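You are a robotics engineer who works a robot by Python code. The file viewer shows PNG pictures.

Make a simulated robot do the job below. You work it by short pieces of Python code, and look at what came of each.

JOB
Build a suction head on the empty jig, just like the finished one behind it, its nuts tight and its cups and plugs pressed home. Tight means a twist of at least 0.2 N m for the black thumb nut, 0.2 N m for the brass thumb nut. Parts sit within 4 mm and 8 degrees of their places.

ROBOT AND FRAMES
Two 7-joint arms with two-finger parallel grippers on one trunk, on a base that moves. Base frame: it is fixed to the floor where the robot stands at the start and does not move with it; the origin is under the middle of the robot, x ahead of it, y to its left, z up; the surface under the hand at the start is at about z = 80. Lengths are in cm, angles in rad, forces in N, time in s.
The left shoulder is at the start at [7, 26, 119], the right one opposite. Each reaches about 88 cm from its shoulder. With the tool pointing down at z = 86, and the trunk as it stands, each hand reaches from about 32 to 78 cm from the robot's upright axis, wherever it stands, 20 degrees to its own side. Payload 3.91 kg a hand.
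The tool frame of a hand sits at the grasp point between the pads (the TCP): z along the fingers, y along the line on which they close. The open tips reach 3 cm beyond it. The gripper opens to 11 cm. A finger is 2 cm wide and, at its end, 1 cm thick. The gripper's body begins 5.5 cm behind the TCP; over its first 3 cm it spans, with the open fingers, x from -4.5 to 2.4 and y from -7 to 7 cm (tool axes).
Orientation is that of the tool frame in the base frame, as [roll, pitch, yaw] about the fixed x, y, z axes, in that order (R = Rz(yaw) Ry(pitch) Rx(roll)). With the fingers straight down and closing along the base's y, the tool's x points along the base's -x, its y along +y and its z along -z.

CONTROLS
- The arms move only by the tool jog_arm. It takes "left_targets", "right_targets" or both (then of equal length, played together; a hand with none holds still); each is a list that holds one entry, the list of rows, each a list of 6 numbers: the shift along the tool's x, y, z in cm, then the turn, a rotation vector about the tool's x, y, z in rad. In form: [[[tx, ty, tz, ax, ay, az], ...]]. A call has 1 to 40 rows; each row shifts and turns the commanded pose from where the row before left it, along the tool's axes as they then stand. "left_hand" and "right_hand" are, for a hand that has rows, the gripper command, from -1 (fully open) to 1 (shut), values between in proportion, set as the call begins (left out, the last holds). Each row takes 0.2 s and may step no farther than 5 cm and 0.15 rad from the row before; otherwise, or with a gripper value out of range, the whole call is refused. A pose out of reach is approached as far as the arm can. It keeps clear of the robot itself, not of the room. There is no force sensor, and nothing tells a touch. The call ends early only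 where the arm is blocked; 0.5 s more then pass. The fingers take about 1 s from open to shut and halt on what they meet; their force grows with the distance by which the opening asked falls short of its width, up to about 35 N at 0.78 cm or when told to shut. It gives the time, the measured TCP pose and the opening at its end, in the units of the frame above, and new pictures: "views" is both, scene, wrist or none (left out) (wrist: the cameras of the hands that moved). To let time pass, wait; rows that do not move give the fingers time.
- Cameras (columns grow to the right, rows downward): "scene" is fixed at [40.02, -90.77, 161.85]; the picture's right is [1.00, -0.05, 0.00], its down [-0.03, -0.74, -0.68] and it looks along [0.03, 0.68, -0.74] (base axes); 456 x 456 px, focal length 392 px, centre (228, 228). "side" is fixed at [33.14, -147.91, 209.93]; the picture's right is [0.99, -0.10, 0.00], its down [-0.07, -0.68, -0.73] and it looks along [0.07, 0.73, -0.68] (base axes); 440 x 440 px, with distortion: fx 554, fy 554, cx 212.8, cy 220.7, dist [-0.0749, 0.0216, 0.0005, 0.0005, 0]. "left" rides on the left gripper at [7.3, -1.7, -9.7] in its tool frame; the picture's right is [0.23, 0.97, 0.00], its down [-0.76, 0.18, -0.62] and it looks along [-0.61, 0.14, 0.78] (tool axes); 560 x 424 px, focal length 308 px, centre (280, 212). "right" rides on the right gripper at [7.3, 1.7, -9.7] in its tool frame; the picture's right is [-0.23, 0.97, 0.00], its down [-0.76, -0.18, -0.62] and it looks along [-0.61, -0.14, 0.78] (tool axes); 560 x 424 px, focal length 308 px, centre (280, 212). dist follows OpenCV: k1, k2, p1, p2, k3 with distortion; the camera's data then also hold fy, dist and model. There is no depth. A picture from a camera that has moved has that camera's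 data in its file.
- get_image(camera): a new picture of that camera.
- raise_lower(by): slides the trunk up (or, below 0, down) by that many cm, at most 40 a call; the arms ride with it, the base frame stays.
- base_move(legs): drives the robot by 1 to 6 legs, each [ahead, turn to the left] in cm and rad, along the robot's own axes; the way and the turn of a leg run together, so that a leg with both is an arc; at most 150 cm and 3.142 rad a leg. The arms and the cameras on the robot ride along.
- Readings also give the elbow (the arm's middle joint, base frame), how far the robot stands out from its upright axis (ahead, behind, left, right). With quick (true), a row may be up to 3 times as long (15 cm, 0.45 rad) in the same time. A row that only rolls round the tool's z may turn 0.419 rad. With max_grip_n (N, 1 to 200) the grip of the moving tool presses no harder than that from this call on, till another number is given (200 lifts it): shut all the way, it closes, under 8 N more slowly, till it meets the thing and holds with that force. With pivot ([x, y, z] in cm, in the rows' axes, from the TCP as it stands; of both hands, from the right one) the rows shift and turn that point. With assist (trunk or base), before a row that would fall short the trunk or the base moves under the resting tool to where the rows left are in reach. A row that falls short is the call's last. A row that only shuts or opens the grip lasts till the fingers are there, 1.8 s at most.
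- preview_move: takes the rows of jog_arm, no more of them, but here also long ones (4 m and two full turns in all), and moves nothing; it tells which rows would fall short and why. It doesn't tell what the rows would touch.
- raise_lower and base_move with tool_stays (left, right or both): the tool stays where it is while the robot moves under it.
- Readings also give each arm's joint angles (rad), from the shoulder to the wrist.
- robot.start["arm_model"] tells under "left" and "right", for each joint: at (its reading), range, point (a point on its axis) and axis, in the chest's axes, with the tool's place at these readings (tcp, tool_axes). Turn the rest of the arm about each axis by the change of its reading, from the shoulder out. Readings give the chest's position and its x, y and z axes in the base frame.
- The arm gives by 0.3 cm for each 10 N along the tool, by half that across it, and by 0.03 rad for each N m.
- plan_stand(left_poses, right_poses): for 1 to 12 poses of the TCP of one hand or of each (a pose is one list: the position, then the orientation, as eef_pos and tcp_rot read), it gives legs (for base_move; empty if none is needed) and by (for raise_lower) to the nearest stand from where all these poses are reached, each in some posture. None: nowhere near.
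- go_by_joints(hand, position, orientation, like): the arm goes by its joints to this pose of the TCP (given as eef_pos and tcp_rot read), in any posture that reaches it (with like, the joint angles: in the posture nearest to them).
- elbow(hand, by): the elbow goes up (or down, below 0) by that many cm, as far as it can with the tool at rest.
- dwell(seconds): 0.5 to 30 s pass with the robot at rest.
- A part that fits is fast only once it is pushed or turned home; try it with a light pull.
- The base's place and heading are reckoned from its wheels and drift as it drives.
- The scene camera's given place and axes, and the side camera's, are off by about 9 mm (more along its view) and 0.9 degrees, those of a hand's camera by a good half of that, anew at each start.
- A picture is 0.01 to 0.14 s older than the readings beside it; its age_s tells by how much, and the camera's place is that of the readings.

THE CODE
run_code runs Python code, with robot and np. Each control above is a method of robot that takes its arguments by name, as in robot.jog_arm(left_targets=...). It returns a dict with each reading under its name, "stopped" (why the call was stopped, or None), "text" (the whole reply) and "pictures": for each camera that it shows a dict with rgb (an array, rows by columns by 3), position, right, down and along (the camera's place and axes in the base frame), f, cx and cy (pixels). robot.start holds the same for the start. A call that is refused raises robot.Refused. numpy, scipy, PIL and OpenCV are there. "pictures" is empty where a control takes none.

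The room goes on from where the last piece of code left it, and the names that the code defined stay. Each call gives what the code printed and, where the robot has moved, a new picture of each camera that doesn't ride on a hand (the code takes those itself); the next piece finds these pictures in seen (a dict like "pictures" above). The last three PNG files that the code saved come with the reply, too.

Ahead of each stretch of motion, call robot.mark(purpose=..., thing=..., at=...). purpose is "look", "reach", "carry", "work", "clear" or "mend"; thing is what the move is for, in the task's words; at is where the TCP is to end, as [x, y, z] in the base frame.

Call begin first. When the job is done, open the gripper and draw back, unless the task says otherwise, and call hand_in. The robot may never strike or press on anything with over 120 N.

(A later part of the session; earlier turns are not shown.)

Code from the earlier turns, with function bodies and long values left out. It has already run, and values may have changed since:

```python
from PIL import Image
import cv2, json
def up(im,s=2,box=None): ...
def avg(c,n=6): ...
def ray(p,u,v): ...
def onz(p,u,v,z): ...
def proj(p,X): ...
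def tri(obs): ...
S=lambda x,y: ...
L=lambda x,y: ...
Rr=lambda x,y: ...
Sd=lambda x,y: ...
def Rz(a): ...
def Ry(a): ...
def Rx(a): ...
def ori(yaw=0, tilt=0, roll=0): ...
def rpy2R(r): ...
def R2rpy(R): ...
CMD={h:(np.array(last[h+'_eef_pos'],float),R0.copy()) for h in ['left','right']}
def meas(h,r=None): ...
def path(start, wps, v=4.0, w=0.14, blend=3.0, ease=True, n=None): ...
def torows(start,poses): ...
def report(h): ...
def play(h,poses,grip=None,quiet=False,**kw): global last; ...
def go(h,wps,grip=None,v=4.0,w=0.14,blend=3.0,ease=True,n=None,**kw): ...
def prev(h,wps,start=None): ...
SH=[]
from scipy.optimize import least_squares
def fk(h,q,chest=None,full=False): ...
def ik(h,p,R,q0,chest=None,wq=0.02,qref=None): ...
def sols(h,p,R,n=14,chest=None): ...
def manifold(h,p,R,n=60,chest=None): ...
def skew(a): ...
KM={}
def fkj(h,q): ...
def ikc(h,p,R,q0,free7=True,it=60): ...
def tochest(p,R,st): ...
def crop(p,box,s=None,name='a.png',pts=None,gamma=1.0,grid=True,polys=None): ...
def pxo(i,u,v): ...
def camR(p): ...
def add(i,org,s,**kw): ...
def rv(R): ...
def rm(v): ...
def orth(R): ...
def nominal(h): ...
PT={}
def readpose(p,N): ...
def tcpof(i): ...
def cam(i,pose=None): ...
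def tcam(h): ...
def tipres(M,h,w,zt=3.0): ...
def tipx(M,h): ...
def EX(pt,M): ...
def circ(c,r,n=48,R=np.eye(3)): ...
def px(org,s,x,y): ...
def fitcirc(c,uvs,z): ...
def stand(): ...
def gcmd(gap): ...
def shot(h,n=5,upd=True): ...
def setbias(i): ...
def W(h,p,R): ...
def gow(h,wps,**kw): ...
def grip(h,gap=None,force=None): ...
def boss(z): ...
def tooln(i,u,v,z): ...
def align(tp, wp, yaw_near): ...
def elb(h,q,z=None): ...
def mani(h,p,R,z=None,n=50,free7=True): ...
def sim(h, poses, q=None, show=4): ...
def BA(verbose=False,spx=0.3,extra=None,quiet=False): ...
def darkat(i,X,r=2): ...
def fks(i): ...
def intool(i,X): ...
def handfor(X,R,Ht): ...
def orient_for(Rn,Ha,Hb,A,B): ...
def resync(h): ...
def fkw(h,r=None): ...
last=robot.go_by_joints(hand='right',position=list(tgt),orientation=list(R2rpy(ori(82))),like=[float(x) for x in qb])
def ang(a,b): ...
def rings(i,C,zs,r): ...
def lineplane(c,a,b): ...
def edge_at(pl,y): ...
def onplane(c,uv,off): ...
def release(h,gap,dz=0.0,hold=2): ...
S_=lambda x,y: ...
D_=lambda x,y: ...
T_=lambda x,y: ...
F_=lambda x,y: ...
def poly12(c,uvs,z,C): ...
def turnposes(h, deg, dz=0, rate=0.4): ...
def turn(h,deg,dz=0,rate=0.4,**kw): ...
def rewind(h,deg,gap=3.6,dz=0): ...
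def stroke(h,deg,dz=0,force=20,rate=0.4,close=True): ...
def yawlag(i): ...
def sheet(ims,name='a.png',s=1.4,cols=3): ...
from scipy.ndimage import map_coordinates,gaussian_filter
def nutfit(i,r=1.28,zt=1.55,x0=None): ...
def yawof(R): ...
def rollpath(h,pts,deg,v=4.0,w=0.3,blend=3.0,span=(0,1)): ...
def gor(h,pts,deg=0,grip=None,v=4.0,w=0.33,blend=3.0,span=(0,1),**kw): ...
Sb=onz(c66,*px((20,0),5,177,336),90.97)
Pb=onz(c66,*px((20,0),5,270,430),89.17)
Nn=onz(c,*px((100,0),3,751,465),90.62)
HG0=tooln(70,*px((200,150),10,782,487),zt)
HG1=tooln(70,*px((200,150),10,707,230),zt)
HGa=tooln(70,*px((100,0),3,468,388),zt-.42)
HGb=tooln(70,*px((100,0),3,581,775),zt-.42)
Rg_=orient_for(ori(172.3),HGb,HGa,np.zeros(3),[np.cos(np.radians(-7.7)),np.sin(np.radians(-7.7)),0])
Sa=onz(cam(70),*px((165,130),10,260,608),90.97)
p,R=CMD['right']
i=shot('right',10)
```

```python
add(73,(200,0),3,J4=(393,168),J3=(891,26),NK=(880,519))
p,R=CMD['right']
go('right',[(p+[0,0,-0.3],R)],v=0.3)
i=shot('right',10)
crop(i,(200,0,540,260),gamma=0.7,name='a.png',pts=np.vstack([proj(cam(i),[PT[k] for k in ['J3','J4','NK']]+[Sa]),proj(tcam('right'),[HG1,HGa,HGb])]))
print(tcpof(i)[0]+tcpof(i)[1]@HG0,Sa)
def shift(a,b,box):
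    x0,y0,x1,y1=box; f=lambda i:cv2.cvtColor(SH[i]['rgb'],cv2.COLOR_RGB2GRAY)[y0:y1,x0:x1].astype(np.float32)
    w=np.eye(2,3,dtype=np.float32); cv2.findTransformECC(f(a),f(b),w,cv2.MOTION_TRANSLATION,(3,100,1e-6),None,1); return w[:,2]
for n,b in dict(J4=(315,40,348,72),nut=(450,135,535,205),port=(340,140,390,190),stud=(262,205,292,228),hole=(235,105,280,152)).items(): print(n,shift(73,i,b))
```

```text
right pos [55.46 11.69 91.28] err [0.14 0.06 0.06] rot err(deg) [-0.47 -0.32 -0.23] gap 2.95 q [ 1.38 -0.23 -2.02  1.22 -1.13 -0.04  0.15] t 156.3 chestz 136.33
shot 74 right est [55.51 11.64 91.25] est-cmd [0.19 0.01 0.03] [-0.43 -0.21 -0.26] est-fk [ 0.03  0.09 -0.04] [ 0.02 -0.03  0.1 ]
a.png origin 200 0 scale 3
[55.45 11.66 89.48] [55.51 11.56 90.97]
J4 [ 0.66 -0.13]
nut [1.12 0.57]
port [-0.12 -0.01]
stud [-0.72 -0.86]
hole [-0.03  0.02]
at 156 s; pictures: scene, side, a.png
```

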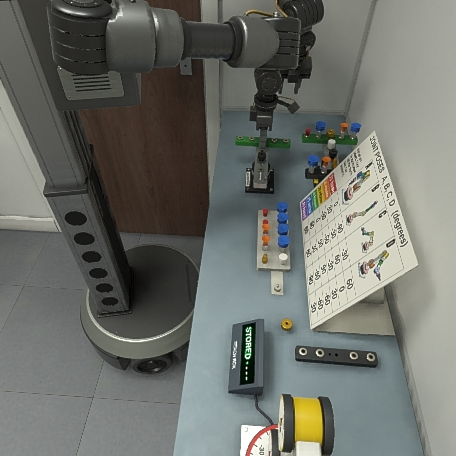

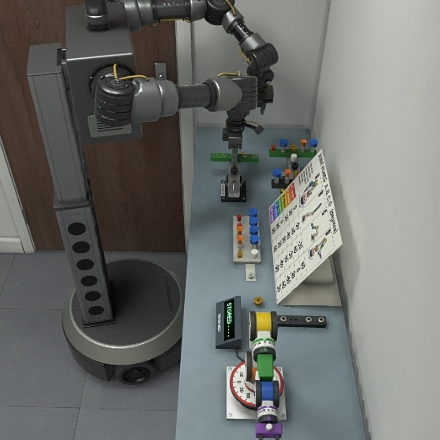

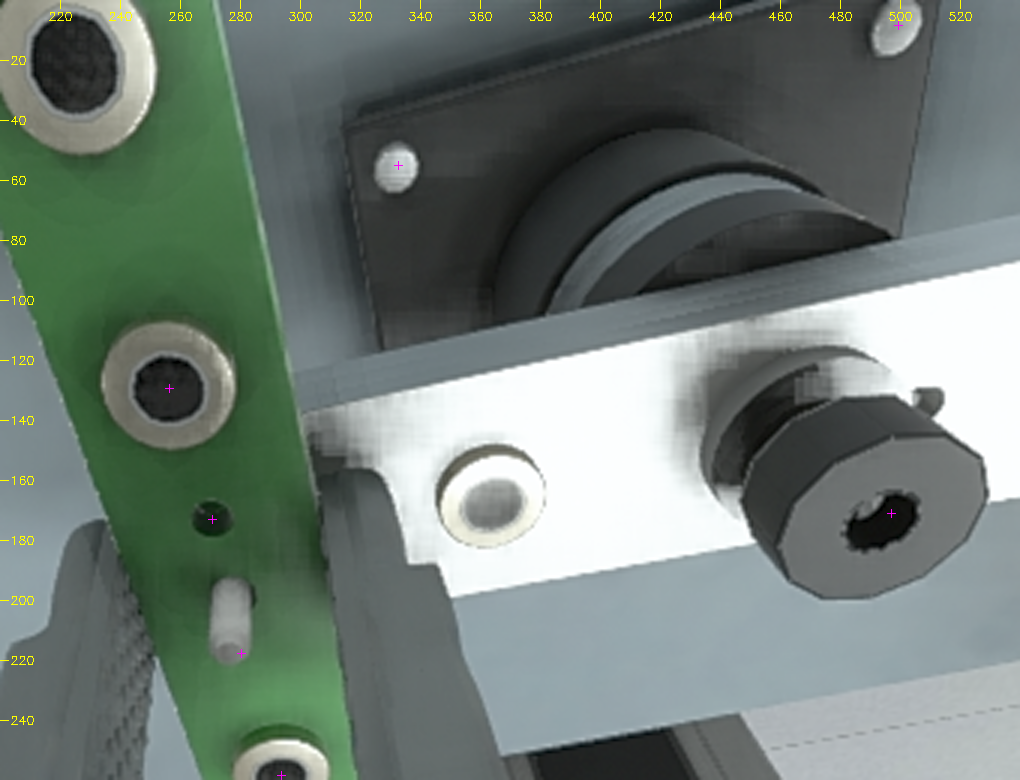

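```python
robot.mark(purpose='clear',thing='the green bar on the beam',at=[55.3,10,98])
release('right',4.5,0.22,hold=1)
go('right',[(CMD['right'][0]+[0,0,4],CMD['right'][1]),(CMD['right'][0]+[-0.3,-3,6.5],CMD['right'][1])],v=3,blend=2)
i=shot('right',10)
crop(i,(100,0,460,280),gamma=0.7,name='a.png',pts=proj(cam(i),[PT[k] for k in ['J3','J4','NK']]+[Sa]))
def short(h,p,R):
    import io,contextlib
    with contextlib.redirect_stdout(io.StringIO()): o=mani(h,p,R,n=40)
    for q in o:
        if q[2]<-1.2 and q[0]>0.8: print('   ',q,'m %.2f'%np.minimum(q-KM[h]['rg'][:,0],KM[h]['rg'][:,1]-q)[:6].min())
for nm,tip,R in [('place tilt',(54.1,-6,88.6),ori(352,-28)),('place off',(58.2,-6.5,88.4),ori(352)),('pick tilt',(64.5,-55.7,80.5),ori(173,-28))]:
    print(nm); short('right',np.array(tip)-3*R[:,2],R)
```

```text
right pos [55.28  8.57 97.73] err [ 0.26 -0.06 -0.21] rot err(deg) [-0.47 -0.32 -0.23] gap 4.41 q [ 1.5  -0.11 -1.92  1.48 -1.23 -0.04  0.27] t 158.4 chestz 136.32
shot 75 right est [55.32  8.55 97.76] est-cmd [ 0.29 -0.08 -0.17] [-0.41 -0.25 -0.3 ] est-fk [ 0.25 -0.03  0.04] [-0.02 -0.15 -0.  ]
a.png origin 100 0 scale 3
place tilt
    [ 1.59  0.05 -2.57  1.43 -0.51  0.62 -3.  ] m 0.00
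    [ 1.5   0.13 -2.33  1.38 -0.81  0.55  3.12] m 0.24
    [ 1.2   0.23 -1.64  1.2  -1.47  0.17  2.77] m 0.00
place off
    [ 1.67  0.02 -2.57  1.69 -0.57 -0.   -2.85] m 0.00
    [ 1.6   0.11 -2.39  1.68 -0.75 -0.05 -2.93] m 0.17
    [ 1.14  0.31 -1.53  1.56 -1.47 -0.41  3.04] m 0.00
pick tilt
    [ 1.3   1.05 -2.56  1.31  0.05 -0.18 -0.94] m 0.00
    [ 1.21  1.11 -2.35  1.31 -0.04 -0.18 -1.04] m 0.21
    [ 1.09  1.15 -2.13  1.3  -0.12 -0.18 -1.13] m 0.44
    [ 0.91  1.18 -1.82  1.3  -0.21 -0.2  -1.25] m 0.74
at 158 s; pictures: scene, side, a.png
```

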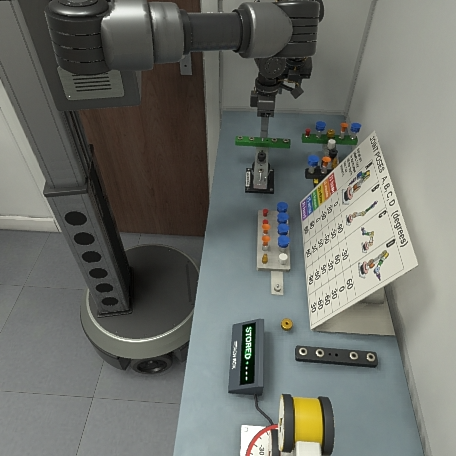

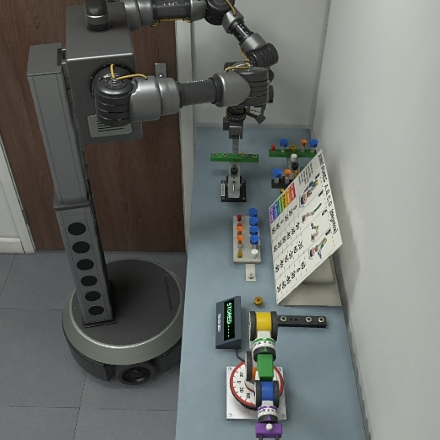

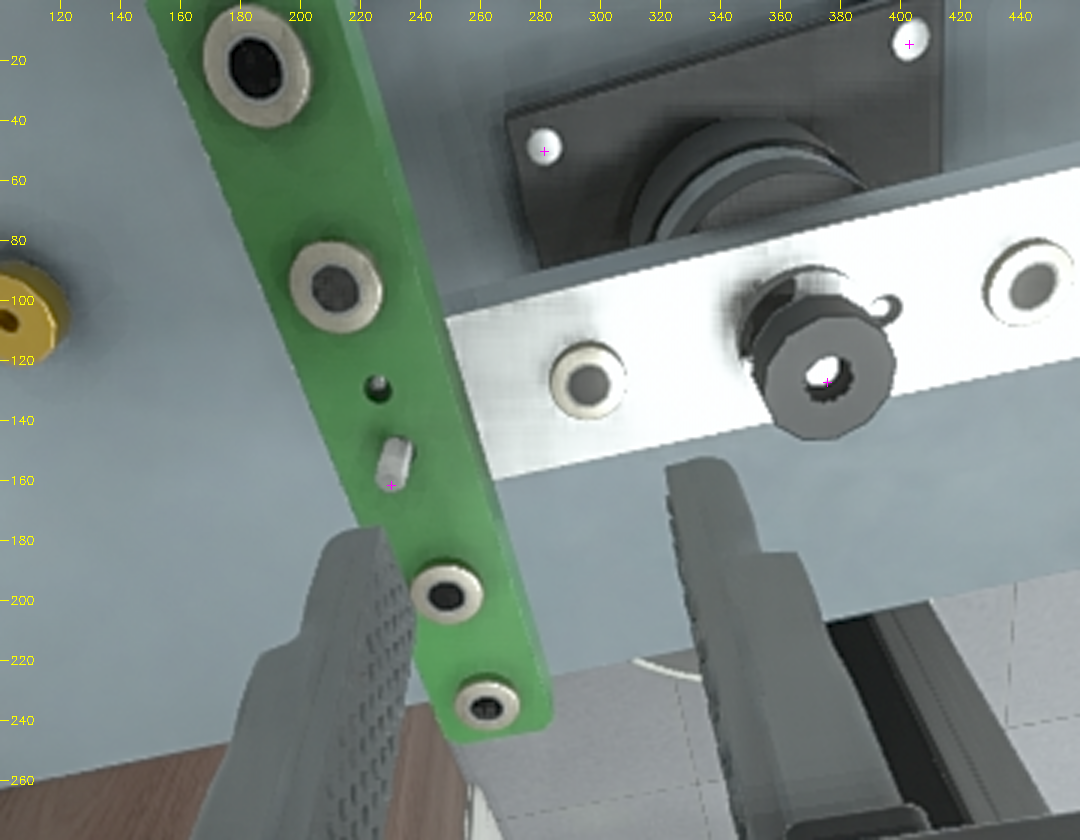

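```python
add(75,(100,0),3,J4=(544,146),J3=(910,38),NK=(828,379))
BA(['KH0','KH1','K1','K4'],quiet=True); setbias(75)
yk=ang(PT['K4'],PT['K1']); print(yk)
Rk=ori(yk,-28); ub=np.array([np.cos(np.radians(yk)),np.sin(np.radians(yk)),0])
tipk=np.array([PT['KH0'][0],PT['KH0'][1],80.55])+0.7*ub; gk=tipk-3*Rk[:,2]
wps=[((52.5,-22,100),ori(yk,-12)),((55,-50,97),Rk),(gk-7*Rk[:,2],Rk)]
Rk2=ori(-7.7,-28); pl=np.array([53.15+0.7,-5.9,88.75])-3*Rk2[:,2]
wps2=[(gk,Rk),(gk+[-3,0.4,8],Rk),((54,-38,97),ori(100,-28)),((54,-20,98),ori(30,-28)),(pl+[0,0,4],Rk2),(pl,Rk2)]
prev('right',wps+wps2)
q=sim('right',path(CMD['right'],wps+wps2),show=6)
```

```text
rms px 0.16
KH0 [ 65.43 -55.85  81.49] +- [0.07 0.05 0.1 ]
KH1 [ 64.04 -55.69  81.49] +- [0.07 0.05 0.1 ]
K1 [ 58.31 -55.    81.86] +- [0.06 0.05 0.09]
K4 [ 72.51 -56.76  81.88] +- [0.08 0.06 0.1 ]
172.9574870888161
every row is in reach
0 [54.89  7.05 98.04] q [ 1.5  -0.07 -1.92  1.55 -1.23 -0.07  0.29] elbow [ 56.09 -14.93 132.79] m 0.24 j5 e 0.00
6 [ 53.01 -15.82  99.58] q [ 1.57  0.48 -2.04  2.21 -1.25 -0.43  0.36] elbow [ 55.77 -35.7  135.  ] m 0.22 j5 e 0.00
12 [ 54.05 -39.41  98.14] q [ 1.5   1.29 -2.08  2.2  -0.86 -0.67 -0.63] elbow [ 36.23 -58.5  133.87] m 0.32 j4 e 0.00
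18 [ 61.27 -55.33  87.11] q [ 1.22  1.26 -2.19  1.49 -0.18 -0.25 -1.16] elbow [ 35.91 -58.13 129.87] m 0.38 j3 e 0.00
24 [ 58.45 -50.08  92.92] q [ 1.37  1.3  -2.12  1.85 -0.59 -0.66 -0.61] elbow [ 35.43 -58.73 132.29] m 0.45 j3 e 0.00
30 [ 54.43 -38.82  96.62] q [ 1.52  0.78 -2.19  2.03 -1.47 -0.51  1.24] elbow [ 50.62 -46.04 133.16] m 0.00 j5 e 0.00
36 [ 54.   -26.65  97.63] q [ 1.54  0.47 -2.12  1.79 -1.47  0.07  2.01] elbow [ 55.78 -35.43 133.75] m 0.00 j5 e 0.00
42 [ 54.72 -11.93  96.49] q [ 1.42  0.31 -1.9   1.48 -1.4   0.33  2.68] elbow [ 56.6  -29.35 129.79] m 0.07 j5 e 0.00
46 [55.25 -6.09 91.4 ] q [ 1.3   0.22 -1.86  1.28 -1.29  0.32  2.87] elbow [ 55.84 -25.84 125.36] m 0.13 j7 e 0.00
elbow y range -61.32485176420095 -14.928528515251866
at 158 s; pictures: scene, side
```

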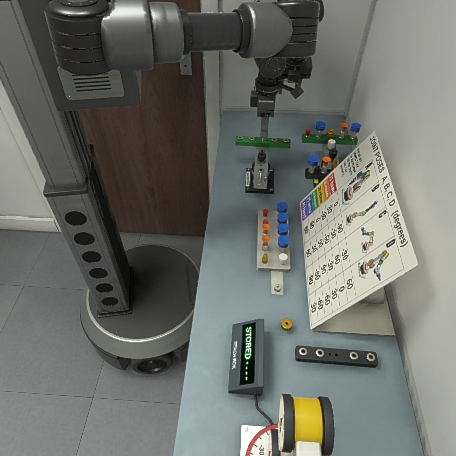

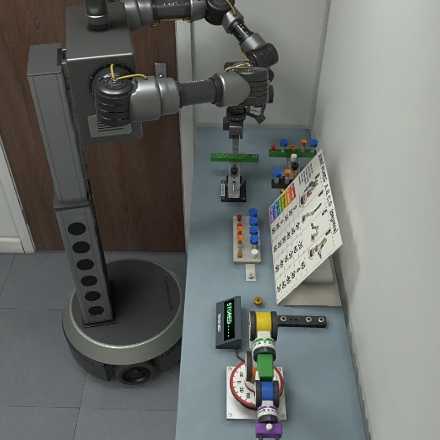

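```python
def handpts(h,gap=4.4):
    P_=[]
    for x in (-2.4,0,2.4):
        for y in np.linspace(-7,7,9):
            for z in (-5.5,-8,-10): P_.append((x,y,z,0))
    for y in (-2.5,0,2.5):
        for z in (-5.5,-8,-11): P_.append((-4.5,y,z,0))
    for s in (-1,1):
        for x in (-1,1):
            for z,t in ((3,1),(0.7,1.1),(0.5,1.6),(-2,2),(-5,2.5)): P_+= [(x,s*(gap/2+t),z,0),(x,s*gap/2,z,0)]
    P_+=[(0,0,-12,4.3),(0,0,-19,6.5),(8.2,-1.9 if h=='left' else 1.9,-10.9,2.2)]
    return np.array(P_,float)
SG=np.array([[61.25,-49.11,80.69],[65.49,-7.31,80.73],[80.3,-8.9,106.7],[76.06,-50.73,106.47]])
def dquad(X,Q):
    a=Q[1]-Q[0];b=Q[3]-Q[0];s=np.clip((X-Q[0])@a/(a@a),0,1);t=np.clip((X-Q[0])@b/(b@b),0,1)
    return np.linalg.norm(X-Q[0]-s[:,None]*a-t[:,None]*b,axis=1)
def dcap(X,A,B,r):
    A=np.array(A,float);B=np.array(B,float);d=B-A;t=np.clip((X-A)@d/max(d@d,1e-9),0,1);return np.linalg.norm(X-A-t[:,None]*d,axis=1)-r
OBST={'sign':lambda X:dquad(X,SG)-0.2,'teacharm':lambda X:np.minimum(dcap(X,(51,-73.7,104),(50,-90,108),6),dcap(X,(50,-76,82),(50,-76,104),7)),
 'modelG':lambda X:np.minimum(dcap(X,(69.6,13.1,89),(84,11.5,89),1.9),np.minimum(dcap(X,(69.8,13.1,89),(69.8,13.1,91.3),0.9),dcap(X,(73.3,12.7,93),(84,11.5,93),1.9))),
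 'modelK':lambda X:np.minimum(dcap(X,(67.8,-4.3,89),(82,-6,89),1.9),dcap(X,(67.9,-4.35,93),(82,-6,93),1.9)),
 'box':lambda X:dcap(X,(48,-49.5,83.5),(46.5,-62,83.5),2.6)}
def clear(h,poses,gap=4.4,extra=None):
    H=handpts(h,gap)
    if extra is not None: H=np.vstack([H,extra])
    out={}
    for n,(p,R) in enumerate(poses):
        X=p+H[:,:3]@R.T
        for k,f in OBST.items():
            d=f(X)-H[:,3]; j=d.argmin()
            if k not in out or d[j]<out[k][0]: out[k]=(round(float(d[j]),1),n,H[j,:3].tolist())
    print({k:v for k,v in out.items() if v[0]<6})
clear('right',path(CMD['right'],wps+[(gk,Rk)]))
barpts=np.array([[*(Rk.T@(PT['KH0']+ub*t-[0,0,0.8]-gk)),1.7] for t in np.linspace(-7.5,7.5,7)])
clear('right',path((gk,Rk),wps2[1:]),3,barpts)
robot.mark(purpose='reach',thing='the black cross bar',at=list(gk))
gow('right',wps)
print(last['right_elbow'])
i=shot('right',10)
crop(i,(100,0,460,290),gamma=0.7,name='a.png',pts=proj(cam(i),[PT[k] for k in ['K1','K2','K3','K4','KH0','KH1']]))
```

```text
{'sign': (1.8, 20, [1.0, -4.2, -2.0])}
{'sign': (2.3, 5, [5.099722517923337, -2.4103894521895105e-15, 5.550127363299167]), 'modelK': (3.8, 27, [-4.5, 2.5, -8.0]), 'box': (4.5, 2, [-5.937122392813248, -1.1684613105170082e-15, -0.3182671715244673])}
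right pos [ 59.97 -55.36  89.54] err [ 0.1  -0.23 -0.03] rot err(deg) [-0.23 -0.08 -0.01] gap 4.41 q [ 1.18  1.35 -2.04  1.59 -0.26 -0.29 -1.22] t 162.8 chestz 136.53
[33.19, -59.74, 131.24]
shot 76 right est [ 59.96 -55.33  89.62] est-cmd [ 0.09 -0.2   0.06] [-0.23 -0.08 -0.04] est-fk [ 0.16 -0.09  0.05] [ 0.1  -0.03  0.03]
a.png origin 100 0 scale 3
at 163 s; pictures: scene, side, a.png
```

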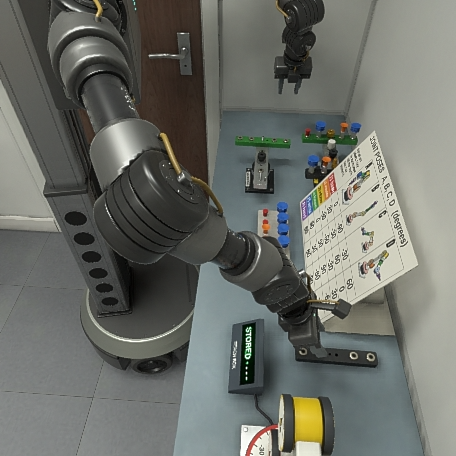

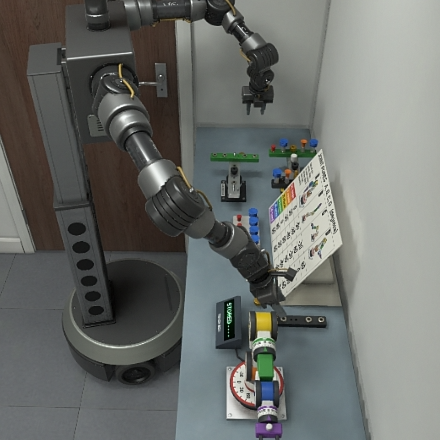

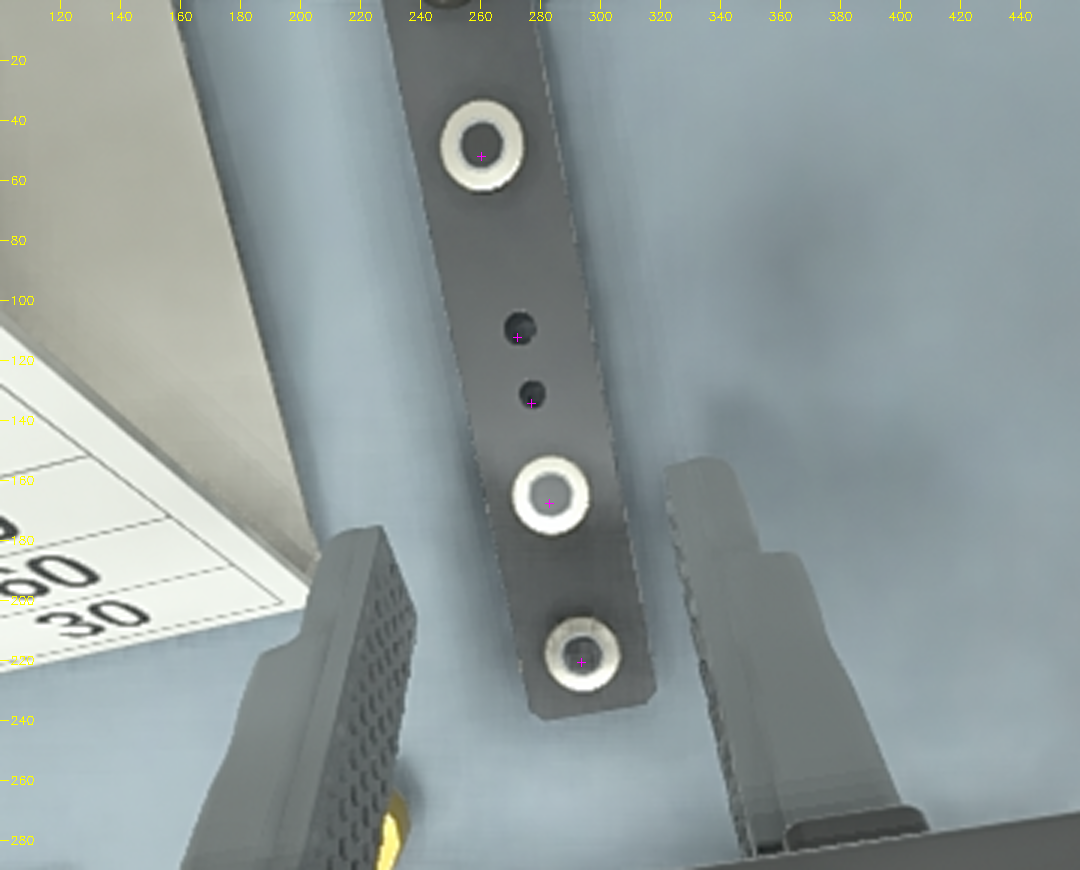

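```python
add(76,(100,0),3,K3=(482,145),K2=(550,494),K1=(582,654),KH0=(520,328),KH1=(532,394))
BA(['KH0','KH1','K1','K3'],quiet=True); setbias(76)
yk=ang(PT['K3'],PT['K1']); Rk=ori(yk,-28); ub=np.array([np.cos(np.radians(yk)),np.sin(np.radians(yk)),0])
tipk=np.array([PT['KH0'][0],PT['KH0'][1],80.55])+0.6*ub; gk=tipk-3*Rk[:,2]
gow('right',[(gk-2.5*Rk[:,2],Rk),(gk,Rk)],v=2,blend=1)
i=shot('right',10)
crop(i,(190,40,370,290),gamma=0.7,name='a.png',pts=proj(cam(i),[PT[k] for k in ['K1','K2','K3','K4','KH0','KH1']]))
```

```text
rms px 0.16
KH0 [ 65.45 -55.86  81.39] +- [0.05 0.04 0.09]
KH1 [ 64.06 -55.68  81.41] +- [0.05 0.04 0.09]
K1 [ 58.34 -54.98  81.79] +- [0.05 0.04 0.07]
K3 [ 69.02 -56.3   81.78] +- [0.06 0.04 0.1 ]
right pos [ 63.56 -55.68  83.31] err [ 0.04 -0.18  0.16] rot err(deg) [-0.18  0.08  0.2 ] gap 4.41 q [ 1.08  1.14 -2.11  1.29 -0.13 -0.17 -1.14] t 164.4 chestz 136.33
shot 77 right est [ 63.57 -55.65  83.28] est-cmd [ 0.06 -0.15  0.12] [-0.17  0.09  0.18] est-fk [0.02 0.   0.05] [0.1  0.11 0.03]
a.png origin 190 40 scale 4
at 164 s; pictures: scene, side, a.png
```

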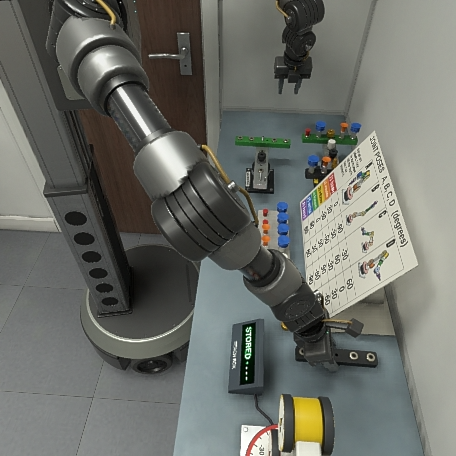

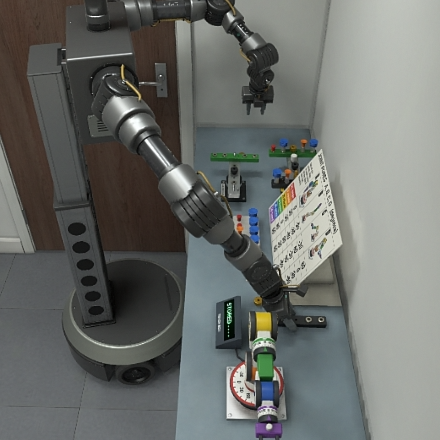

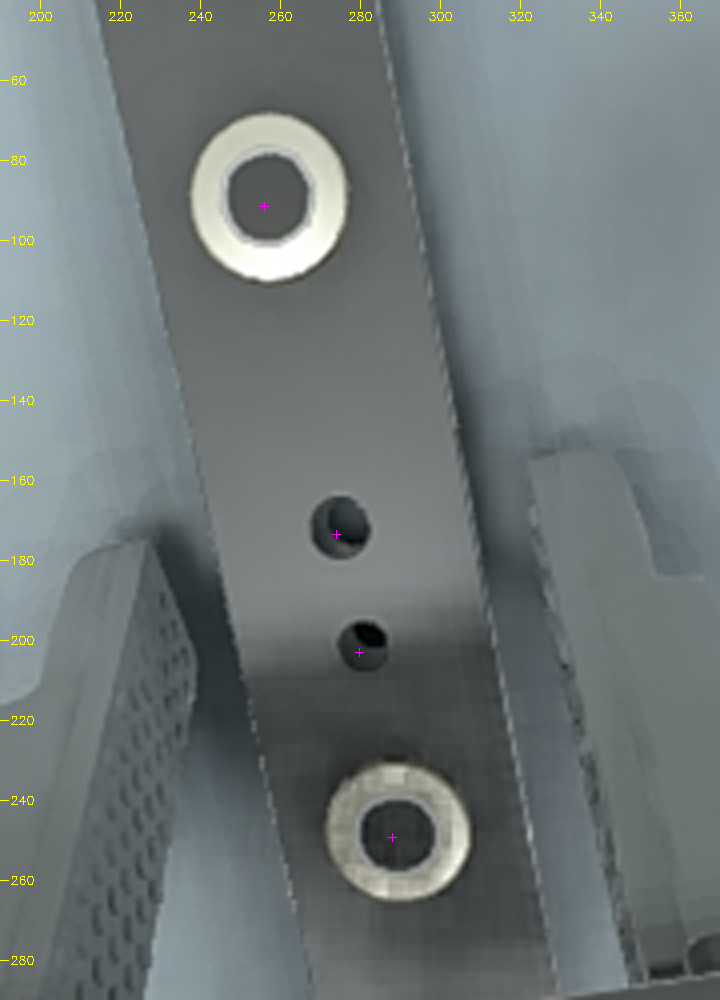

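```python
add(77,(190,40),4,K3=(269,196),K2=(397,835),KH0=(340,528),KH1=(363,646))
grip('right',force=35)
assert 2.3<last['right_finger_gap']<3.2
iK=shot('right',10)
crop(iK,(190,40,370,290),gamma=0.7,name='b.png')
BA(['KH0','KH1','K2','K3'],quiet=True); setbias(77)
Rk2=Rz(-7.7-(yk-180)-180)@Rz(180)@Rz(180)@ori(yk,-28); Rk2=ori(-7.7,-28)
HK0=intool(77,PT['KH0']); print(HK0)
hv=handfor([52.6,-10.8,93.7],Rk2,HK0)
wps2=[(gk+[-0.8,0.1,2.5],Rk),(gk+[-4,0.5,8.5],Rk),((54,-40,97),ori(105,-28)),((54,-24,97.5),ori(40,-28)),(hv,Rk2)]
clear('right',path((gk,Rk),wps2),3,barpts)
robot.mark(purpose='carry',thing="the black cross bar, onto the beam's right stud",at=list(handfor([53.15,-5.87,89.6],Rk2,HK0)))
gow('right',wps2,w=0.148)
print([l for l in last['text'].split('\n') if 'allow' in l])
i=shot('right',10)
crop(i,(190,0,520,290),gamma=0.7,name='a.png',pts=proj(cam(i),[PT[k] for k in ['J1','J3','NK']]+[Sb,Pb]))
```

```text
right pos [ 63.51 -55.72  83.3 ] err [-0.01 -0.22  0.15] rot err(deg) [-0.18  0.02 -0.43] gap 2.94 q [ 1.08  1.14 -2.11  1.29 -0.13 -0.18 -1.13] t 165.4 chestz 136.33
shot 78 right est [ 63.6  -55.7   83.28] est-cmd [ 0.08 -0.2   0.13] [-0.14  0.1  -0.41] est-fk [ 0.09 -0.14  0.06] [-0.02  0.05 -0.07]
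b.png origin 190 40 scale 4
rms px 0.15
KH0 [ 65.53 -55.92  81.48] +- [0.04 0.03 0.08]
KH1 [ 64.15 -55.74  81.48] +- [0.03 0.03 0.07]
K2 [ 61.97 -55.47  81.87] +- [0.03 0.03 0.07]
K3 [ 69.11 -56.37  81.85] +- [0.05 0.03 0.09]
[0.94 0.06 2.47]
{'sign': (2.7, 0, [1.0, -3.5, -2.0]), 'box': (4.2, 2, [-5.937122392813248, -1.1684613105170082e-15, -0.3182671715244673])}
right pos [ 54.57 -11.13  95.13] err [ 0.06 -0.15 -0.24] rot err(deg) [-0.3   0.07 -0.05] gap 2.94 q [ 1.43  0.37 -1.95  1.53 -1.22  0.36  2.97] t 171.7 chestz 136.08
["right joints allow a turn about the tool's z of: [0.0, -6.109]"]
shot 79 right est [ 54.6  -11.12  95.15] est-cmd [ 0.09 -0.14 -0.22] [-0.34 -0.   -0.02] est-fk [ 0.09  0.04 -0.06] [0.05 0.11 0.01]
a.png origin 190 0 scale 3
at 172 s; pictures: scene, side, b.png, a.png
```

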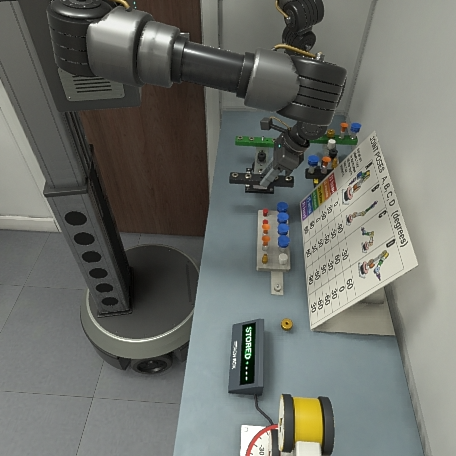

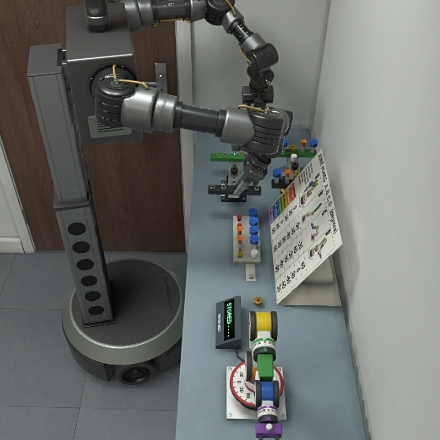

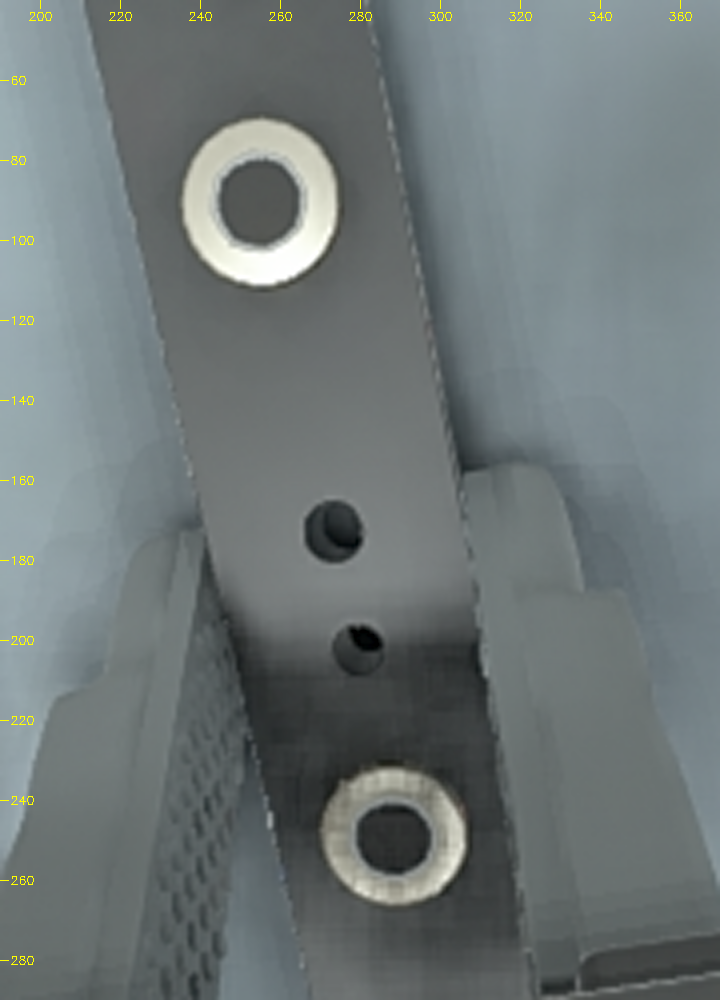

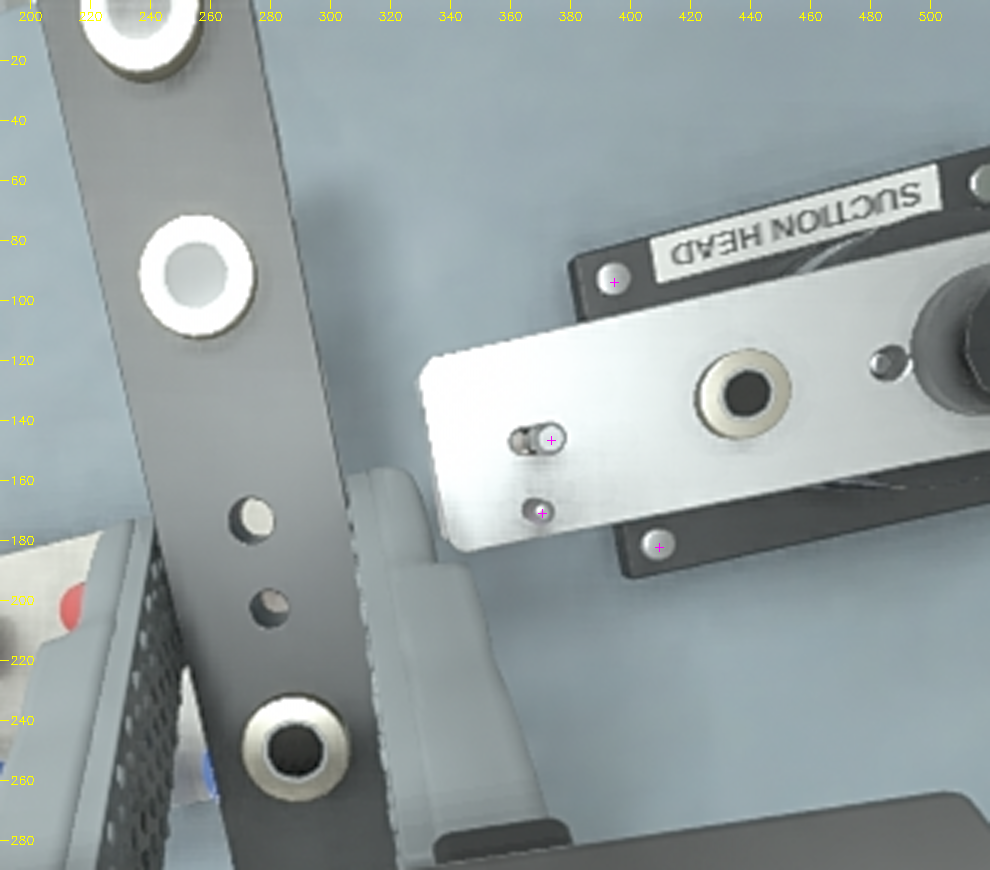

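```python
def ringfit(i,u,v,r0,dr=3,sign=0):
    # subpixel ellipse through the strongest edge near radius r0
    g=gaussian_filter(cv2.cvtColor(SH[i]['rgb'],cv2.COLOR_RGB2GRAY).astype(float),0.5)
    rx,ry=(r0,r0) if np.isscalar(r0) else r0
    ph=np.linspace(0,2*np.pi,72,endpoint=False); ds=np.linspace(-dr,dr,int(dr*10)+1)
    X=u+(rx+ds[None])*np.cos(ph)[:,None];Y=v+(ry+ds[None])*np.sin(ph)[:,None]
    E=np.gradient(map_coordinates(g,[Y-.5,X-.5],order=3,mode='nearest'),axis=1); E=np.abs(E) if sign==0 else np.maximum(E*sign,1e-6)
    w=np.maximum(E-0.7*E.max(1,keepdims=True),0); pts=np.c_[(w*X).sum(1),(w*Y).sum(1)]/w.sum(1)[:,None]
    def res(x):
        d=pts-x[:2]; return (np.sqrt((d[:,0]/x[2])**2+(d[:,1]/x[3])**2+x[4]*d[:,0]*d[:,1]/x[2]/x[3])-1)*x[2]
    s=least_squares(res,[u,v,rx,ry,0],loss='cauchy',f_scale=0.25); return s.x,pts
for i in (78,79):
    print(i,[ringfit(i,*a)[0].round(2) for a in [(255,91,(19.5,20.8),2,-1),(288.5,249,(18,17.5),2,-1),(273.7,173,(7.4,7.7),1.5,0),(279.6,202.4,(6.4,6.3),1.5,0)]])
a=crop(79,(352,130,392,185),s=12,name=None,gamma=1.5,pts=proj(cam(79),[Sb,Pb])); b=crop(79,(255,158,295,213),s=12,name=None)
Image.fromarray(np.hstack([a,b])).save('a.png')
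```

```text
code106:11: RuntimeWarning: invalid value encountered in sqrt
  d=pts-x[:2]; return (np.sqrt((d[:,0]/x[2])**2+(d[:,1]/x[3])**2+x[4]*d[:,0]*d[:,1]/x[2]/x[3])-1)*x[2]
78 [array([255.13,  90.52,  19.27,  20.58,  -0.  ]), array([288.38, 249.07,  17.69,  16.79,  -0.1 ]), array([273.4 , 173.01,   7.44,   7.94,  -0.04]), array([279.61, 202.61,   6.5 ,   6.53,  -0.12])]
79 [array([255.4 ,  91.69,  18.77,  19.97,  -0.01]), array([288.46, 249.94,  17.52,  17.16,  -0.08]), array([273.51, 173.79,   7.51,   7.66,  -0.1 ]), array([279.65, 203.13,   6.35,   6.34,  -0.22])]
at 172 s; pictures: a.png
```

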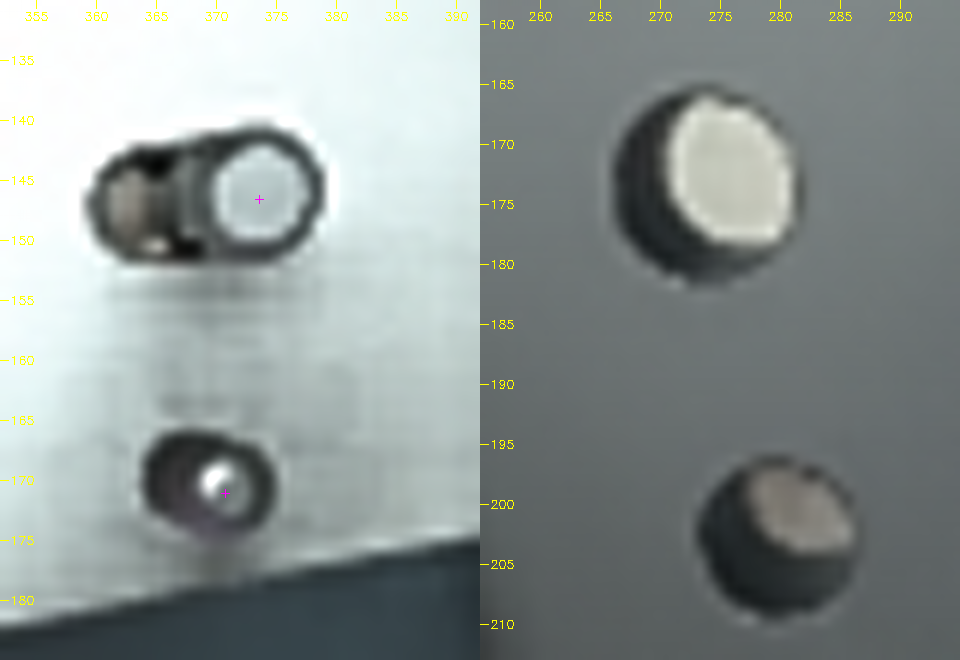

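```python
def edgeline(i,p0,p1,rows,hw=4):
    g=gaussian_filter(cv2.cvtColor(SH[i]['rgb'],cv2.COLOR_RGB2GRAY).astype(float),0.6); out=[]
    for v in rows:
        u=p0[0]+(p1[0]-p0[0])*(v-p0[1])/(p1[1]-p0[1]); us=u+np.linspace(-hw,hw,81)
        I=map_coordinates(g,[np.full(81,v-.5),us-.5],order=3); E=np.abs(np.gradient(I)); w=np.maximum(E-.6*E.max(),0); out.append((w*us).sum()/w.sum())
    out=np.array(out); s=least_squares(lambda x:x[0]+x[1]*rows-out,[out[0],0.2],loss='cauchy',f_scale=0.2); return s.x,np.std(s.fun)
rows=np.r_[np.arange(10,150,2.)]; 
res_={}
for i in (78,79):
    L_=edgeline(i,(211,40),(265.8,280),np.r_[rows,np.arange(262,284,2.)]); R_=edgeline(i,(282,40),(320.8,280),rows)
    c=tcam('right'); ns=[]
    for (a,b),_ in (L_,R_): ns.append(lineplane(c,(a+b*20,20),(a+b*280,280))[0])
    d=np.cross(*ns); d*=np.sign(d[0])/np.linalg.norm(d); w=tcpof(i)[1]@d
    print(i,L_,R_,'dir tool',d,'pitch in world %.2f'%np.degrees(np.arcsin(w[2])))
    # width-based depths
    for v in (20,140):
        A=ray(c,L_[0][0]+L_[0][1]*v,v)[1];B=ray(c,R_[0][0]+R_[0][1]*v,v)[1]; print('   row',v,'px width %.2f'%(R_[0][0]+R_[0][1]*v-L_[0][0]-L_[0][1]*v))
```

```text
78 (array([201.6 ,   0.23]), np.float64(0.34256477872229585)) (array([274.42,   0.19]), np.float64(0.5207424976138346)) dir tool [ 0.88 -0.    0.47] pitch in world -0.27
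   row 20 px width 72.10
   row 140 px width 67.78
79 (array([201.58,   0.23]), np.float64(0.2393173979741239)) (array([274.26,   0.18]), np.float64(0.3884273773531633)) dir tool [0.91 0.01 0.4 ] pitch in world 4.07
   row 20 px width 71.67
   row 140 px width 65.60
at 172 s; pictures: none, as the robot has not moved
```

```python
add(79,(190,0),3,J1=(614,278),J3=(658,543))
BA(quiet=True); setbias(79)
Sb=onz(cam(79),373.7,146.0,90.95); Pb=onz(cam(79),371.0,170.6,89.1); print(Sb,Pb,ang(Sb,Pb),ang(Sb,Sa))
def onplane_tool(h,u,v,X0,n):
    o,d=ray(tcam(h),u,v); return o+d*((X0-o)@n)/(d@n)
nK=tcpof(77)[1].T@[0,0,1]; XK=intool(77,PT['KH0'])
HK0=onplane_tool('right',273.5,173.8,XK,nK); HKa=onplane_tool('right',255.4,91.7,XK+.4*nK,nK); HKb=onplane_tool('right',288.5,249.9,XK+.4*nK,nK); print(HK0,HKa,HKb)
Rk2=orient_for(Rk2,HKa,HKb,np.zeros(3),[np.cos(np.radians(-7.8)),np.sin(np.radians(-7.8)),0]); print(Rk2@nK)
gow('right',[(handfor([Sb[0]-0.1,Sb[1]-0.8,93.5],Rk2,HK0),Rk2),(handfor([Sb[0],Sb[1],92.95],Rk2,HK0),Rk2)],v=2,blend=0.8)
i=shot('right',10)
crop(i,(230,60,480,260),gamma=0.7,name='a.png',pts=np.vstack([proj(cam(i),[PT[k] for k in ['J1','J3','NK']]+[Sb,Pb]),proj(tcam('right'),[HKa,HKb])]))
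print(tcpof(i)[0]+tcpof(i)[1]@HK0,Sb)
```

```text
rms px 0.16
[53.26 -5.87 90.95] [54.62 -6.07 89.1 ] -8.06710806477562 82.65897466208614
[ 0.79 -0.03  2.52] [ 4.16 -0.02  3.85] [-2.19 -0.02  0.49]
[ 0. -0.  1.]
right pos [55.05 -6.08 94.9 ] err [ 0.12 -0.13 -0.11] rot err(deg) [-0.24 -0.25 -0.05] gap 2.94 q [ 1.41  0.25 -1.92  1.43 -1.23  0.38  2.99] t 173.0 chestz 136.08
shot 80 right est [55.04 -6.09 94.89] est-cmd [ 0.11 -0.14 -0.12] [-0.21 -0.19 -0.07] est-fk [ 0.17 -0.04 -0.02] [-0.18 -0.02 -0.07]
a.png origin 230 60 scale 4
[53.18 -5.86 93.03] [53.26 -5.87 90.95]
at 173 s; pictures: scene, side, a.png
```

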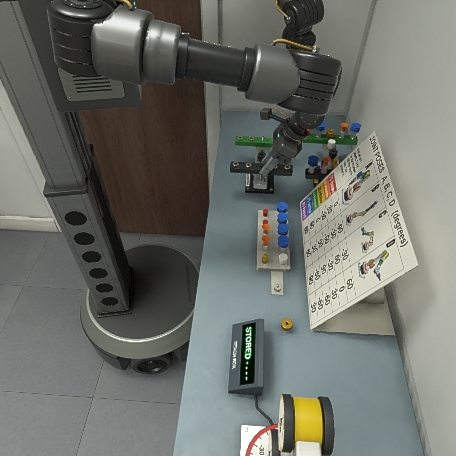

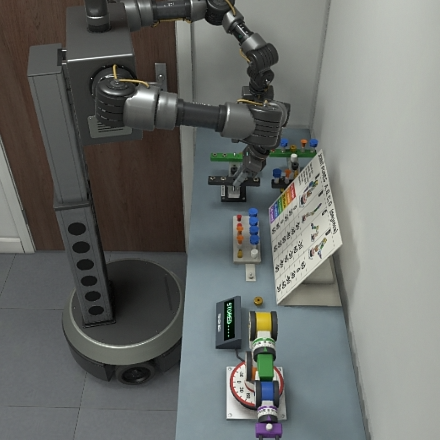

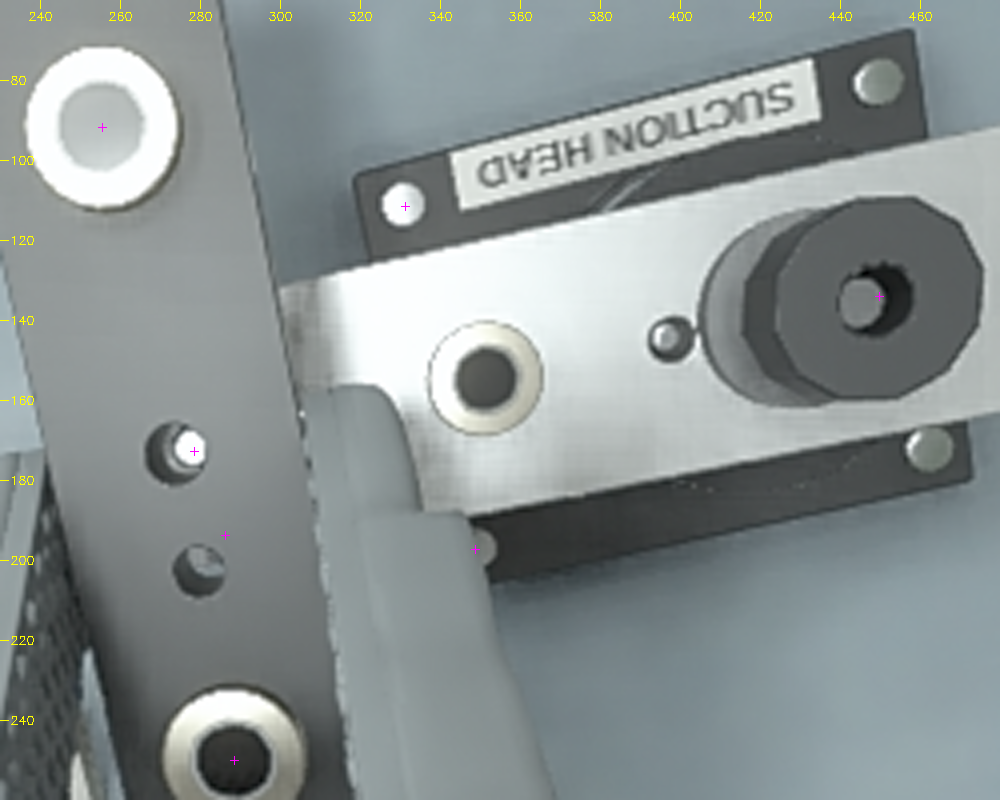

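```python
add(80,(230,60),4,J1=(403,203),J2=(877,81),J4=(928,448),NK=(876,299))
BA(['NK'],quiet=True); setbias(80)
Sb=onz(cam(80),277.3,172.0,90.95); print(Sb,tcpof(80)[0]+tcpof(80)[1]@HK0)
wps=[(handfor([Sb[0],Sb[1],92.75],Rk2,HK0),Rk2),(handfor([Sb[0],Sb[1],90.95],Rk2,HK0),Rk2)]
prev('right',[W('right',*w) for w in wps+[(handfor([Sb[0],Sb[1],89.4],Rk2,HK0),Rk2)]])
gow('right',wps,v=0.5,blend=0.05)
i=shot('right',10)
crop(i,(230,60,520,260),gamma=0.7,name='a.png',pts=np.vstack([proj(cam(i),[PT[k] for k in ['J1','J3','NK']]+[Sb,Pb]),proj(tcam('right'),[HKa,HKb])]))
print(tcpof(i)[0]+tcpof(i)[1]@HK0,Sb)
```

```text
rms px 0.15
NK [54.32  2.87 90.6 ] +- [0.02 0.01 0.03]
[53.21 -5.91 90.95] [53.2  -5.85 93.03]
every row is in reach
right pos [55.   -6.18 92.84] err [ 0.06 -0.18 -0.08] rot err(deg) [-0.09 -0.42 -0.08] gap 2.94 q [ 1.37  0.24 -1.94  1.38 -1.21  0.37  2.96] t 174.5 chestz 136.08
shot 81 right est [55.09 -6.18 92.81] est-cmd [ 0.15 -0.17 -0.12] [-0.04 -0.38 -0.13] est-fk [0.22 0.04 0.04] [-0.02 -0.11  0.06]
a.png origin 230 60 scale 3
[53.23 -5.95 90.95] [53.21 -5.91 90.95]
at 175 s; pictures: scene, side, a.png
```

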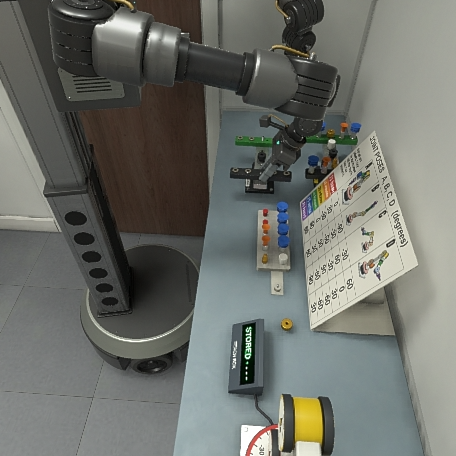

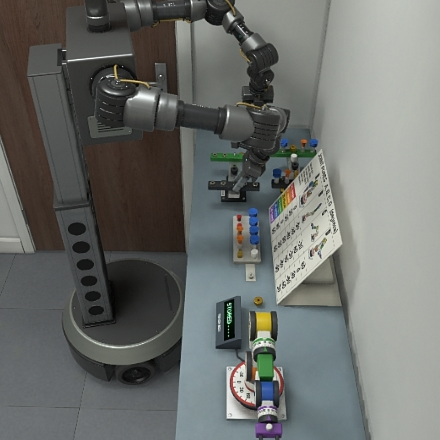

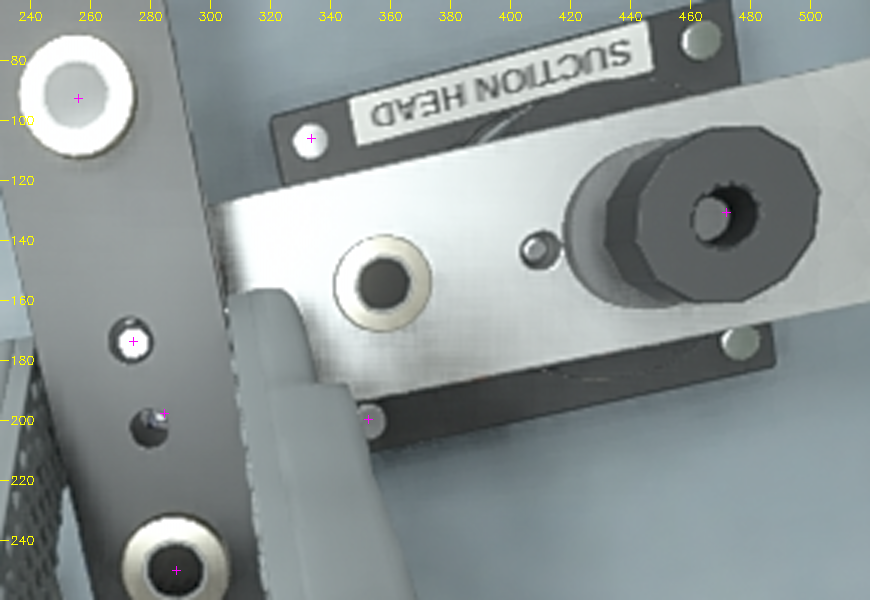

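```python
add(81,(230,60),3,J1=(310,141),J2=(701,41),J4=(740,342),NK=(725,215))
p,R=CMD['right']
go('right',[(p+[0,0,-1.55],R)],v=0.45)
i=shot('right',10)
crop(i,(230,60,540,260),gamma=0.7,name='a.png',pts=np.vstack([proj(cam(i),[PT[k] for k in ['J1','J3','NK']]+[Sb,Pb]),proj(tcam('right'),[HKa,HKb])]))
print(tcpof(i)[0]+tcpof(i)[1]@HK0,Sb)
```

```text
right pos [55.03 -6.17 91.36] err [ 0.09 -0.17 -0.01] rot err(deg) [-0.01 -0.2  -0.17] gap 2.94 q [ 1.35  0.21 -1.98  1.32 -1.18  0.38  2.93] t 176.0 chestz 136.58
shot 82 right est [54.99 -6.1  91.4 ] est-cmd [ 0.04 -0.09  0.03] [-0.04 -0.23 -0.12] est-fk [0.05 0.12 0.05] [ 0.15 -0.01  0.11]
a.png origin 230 60 scale 3
[53.12 -5.87 89.55] [53.21 -5.91 90.95]
at 176 s; pictures: scene, side, a.png
```

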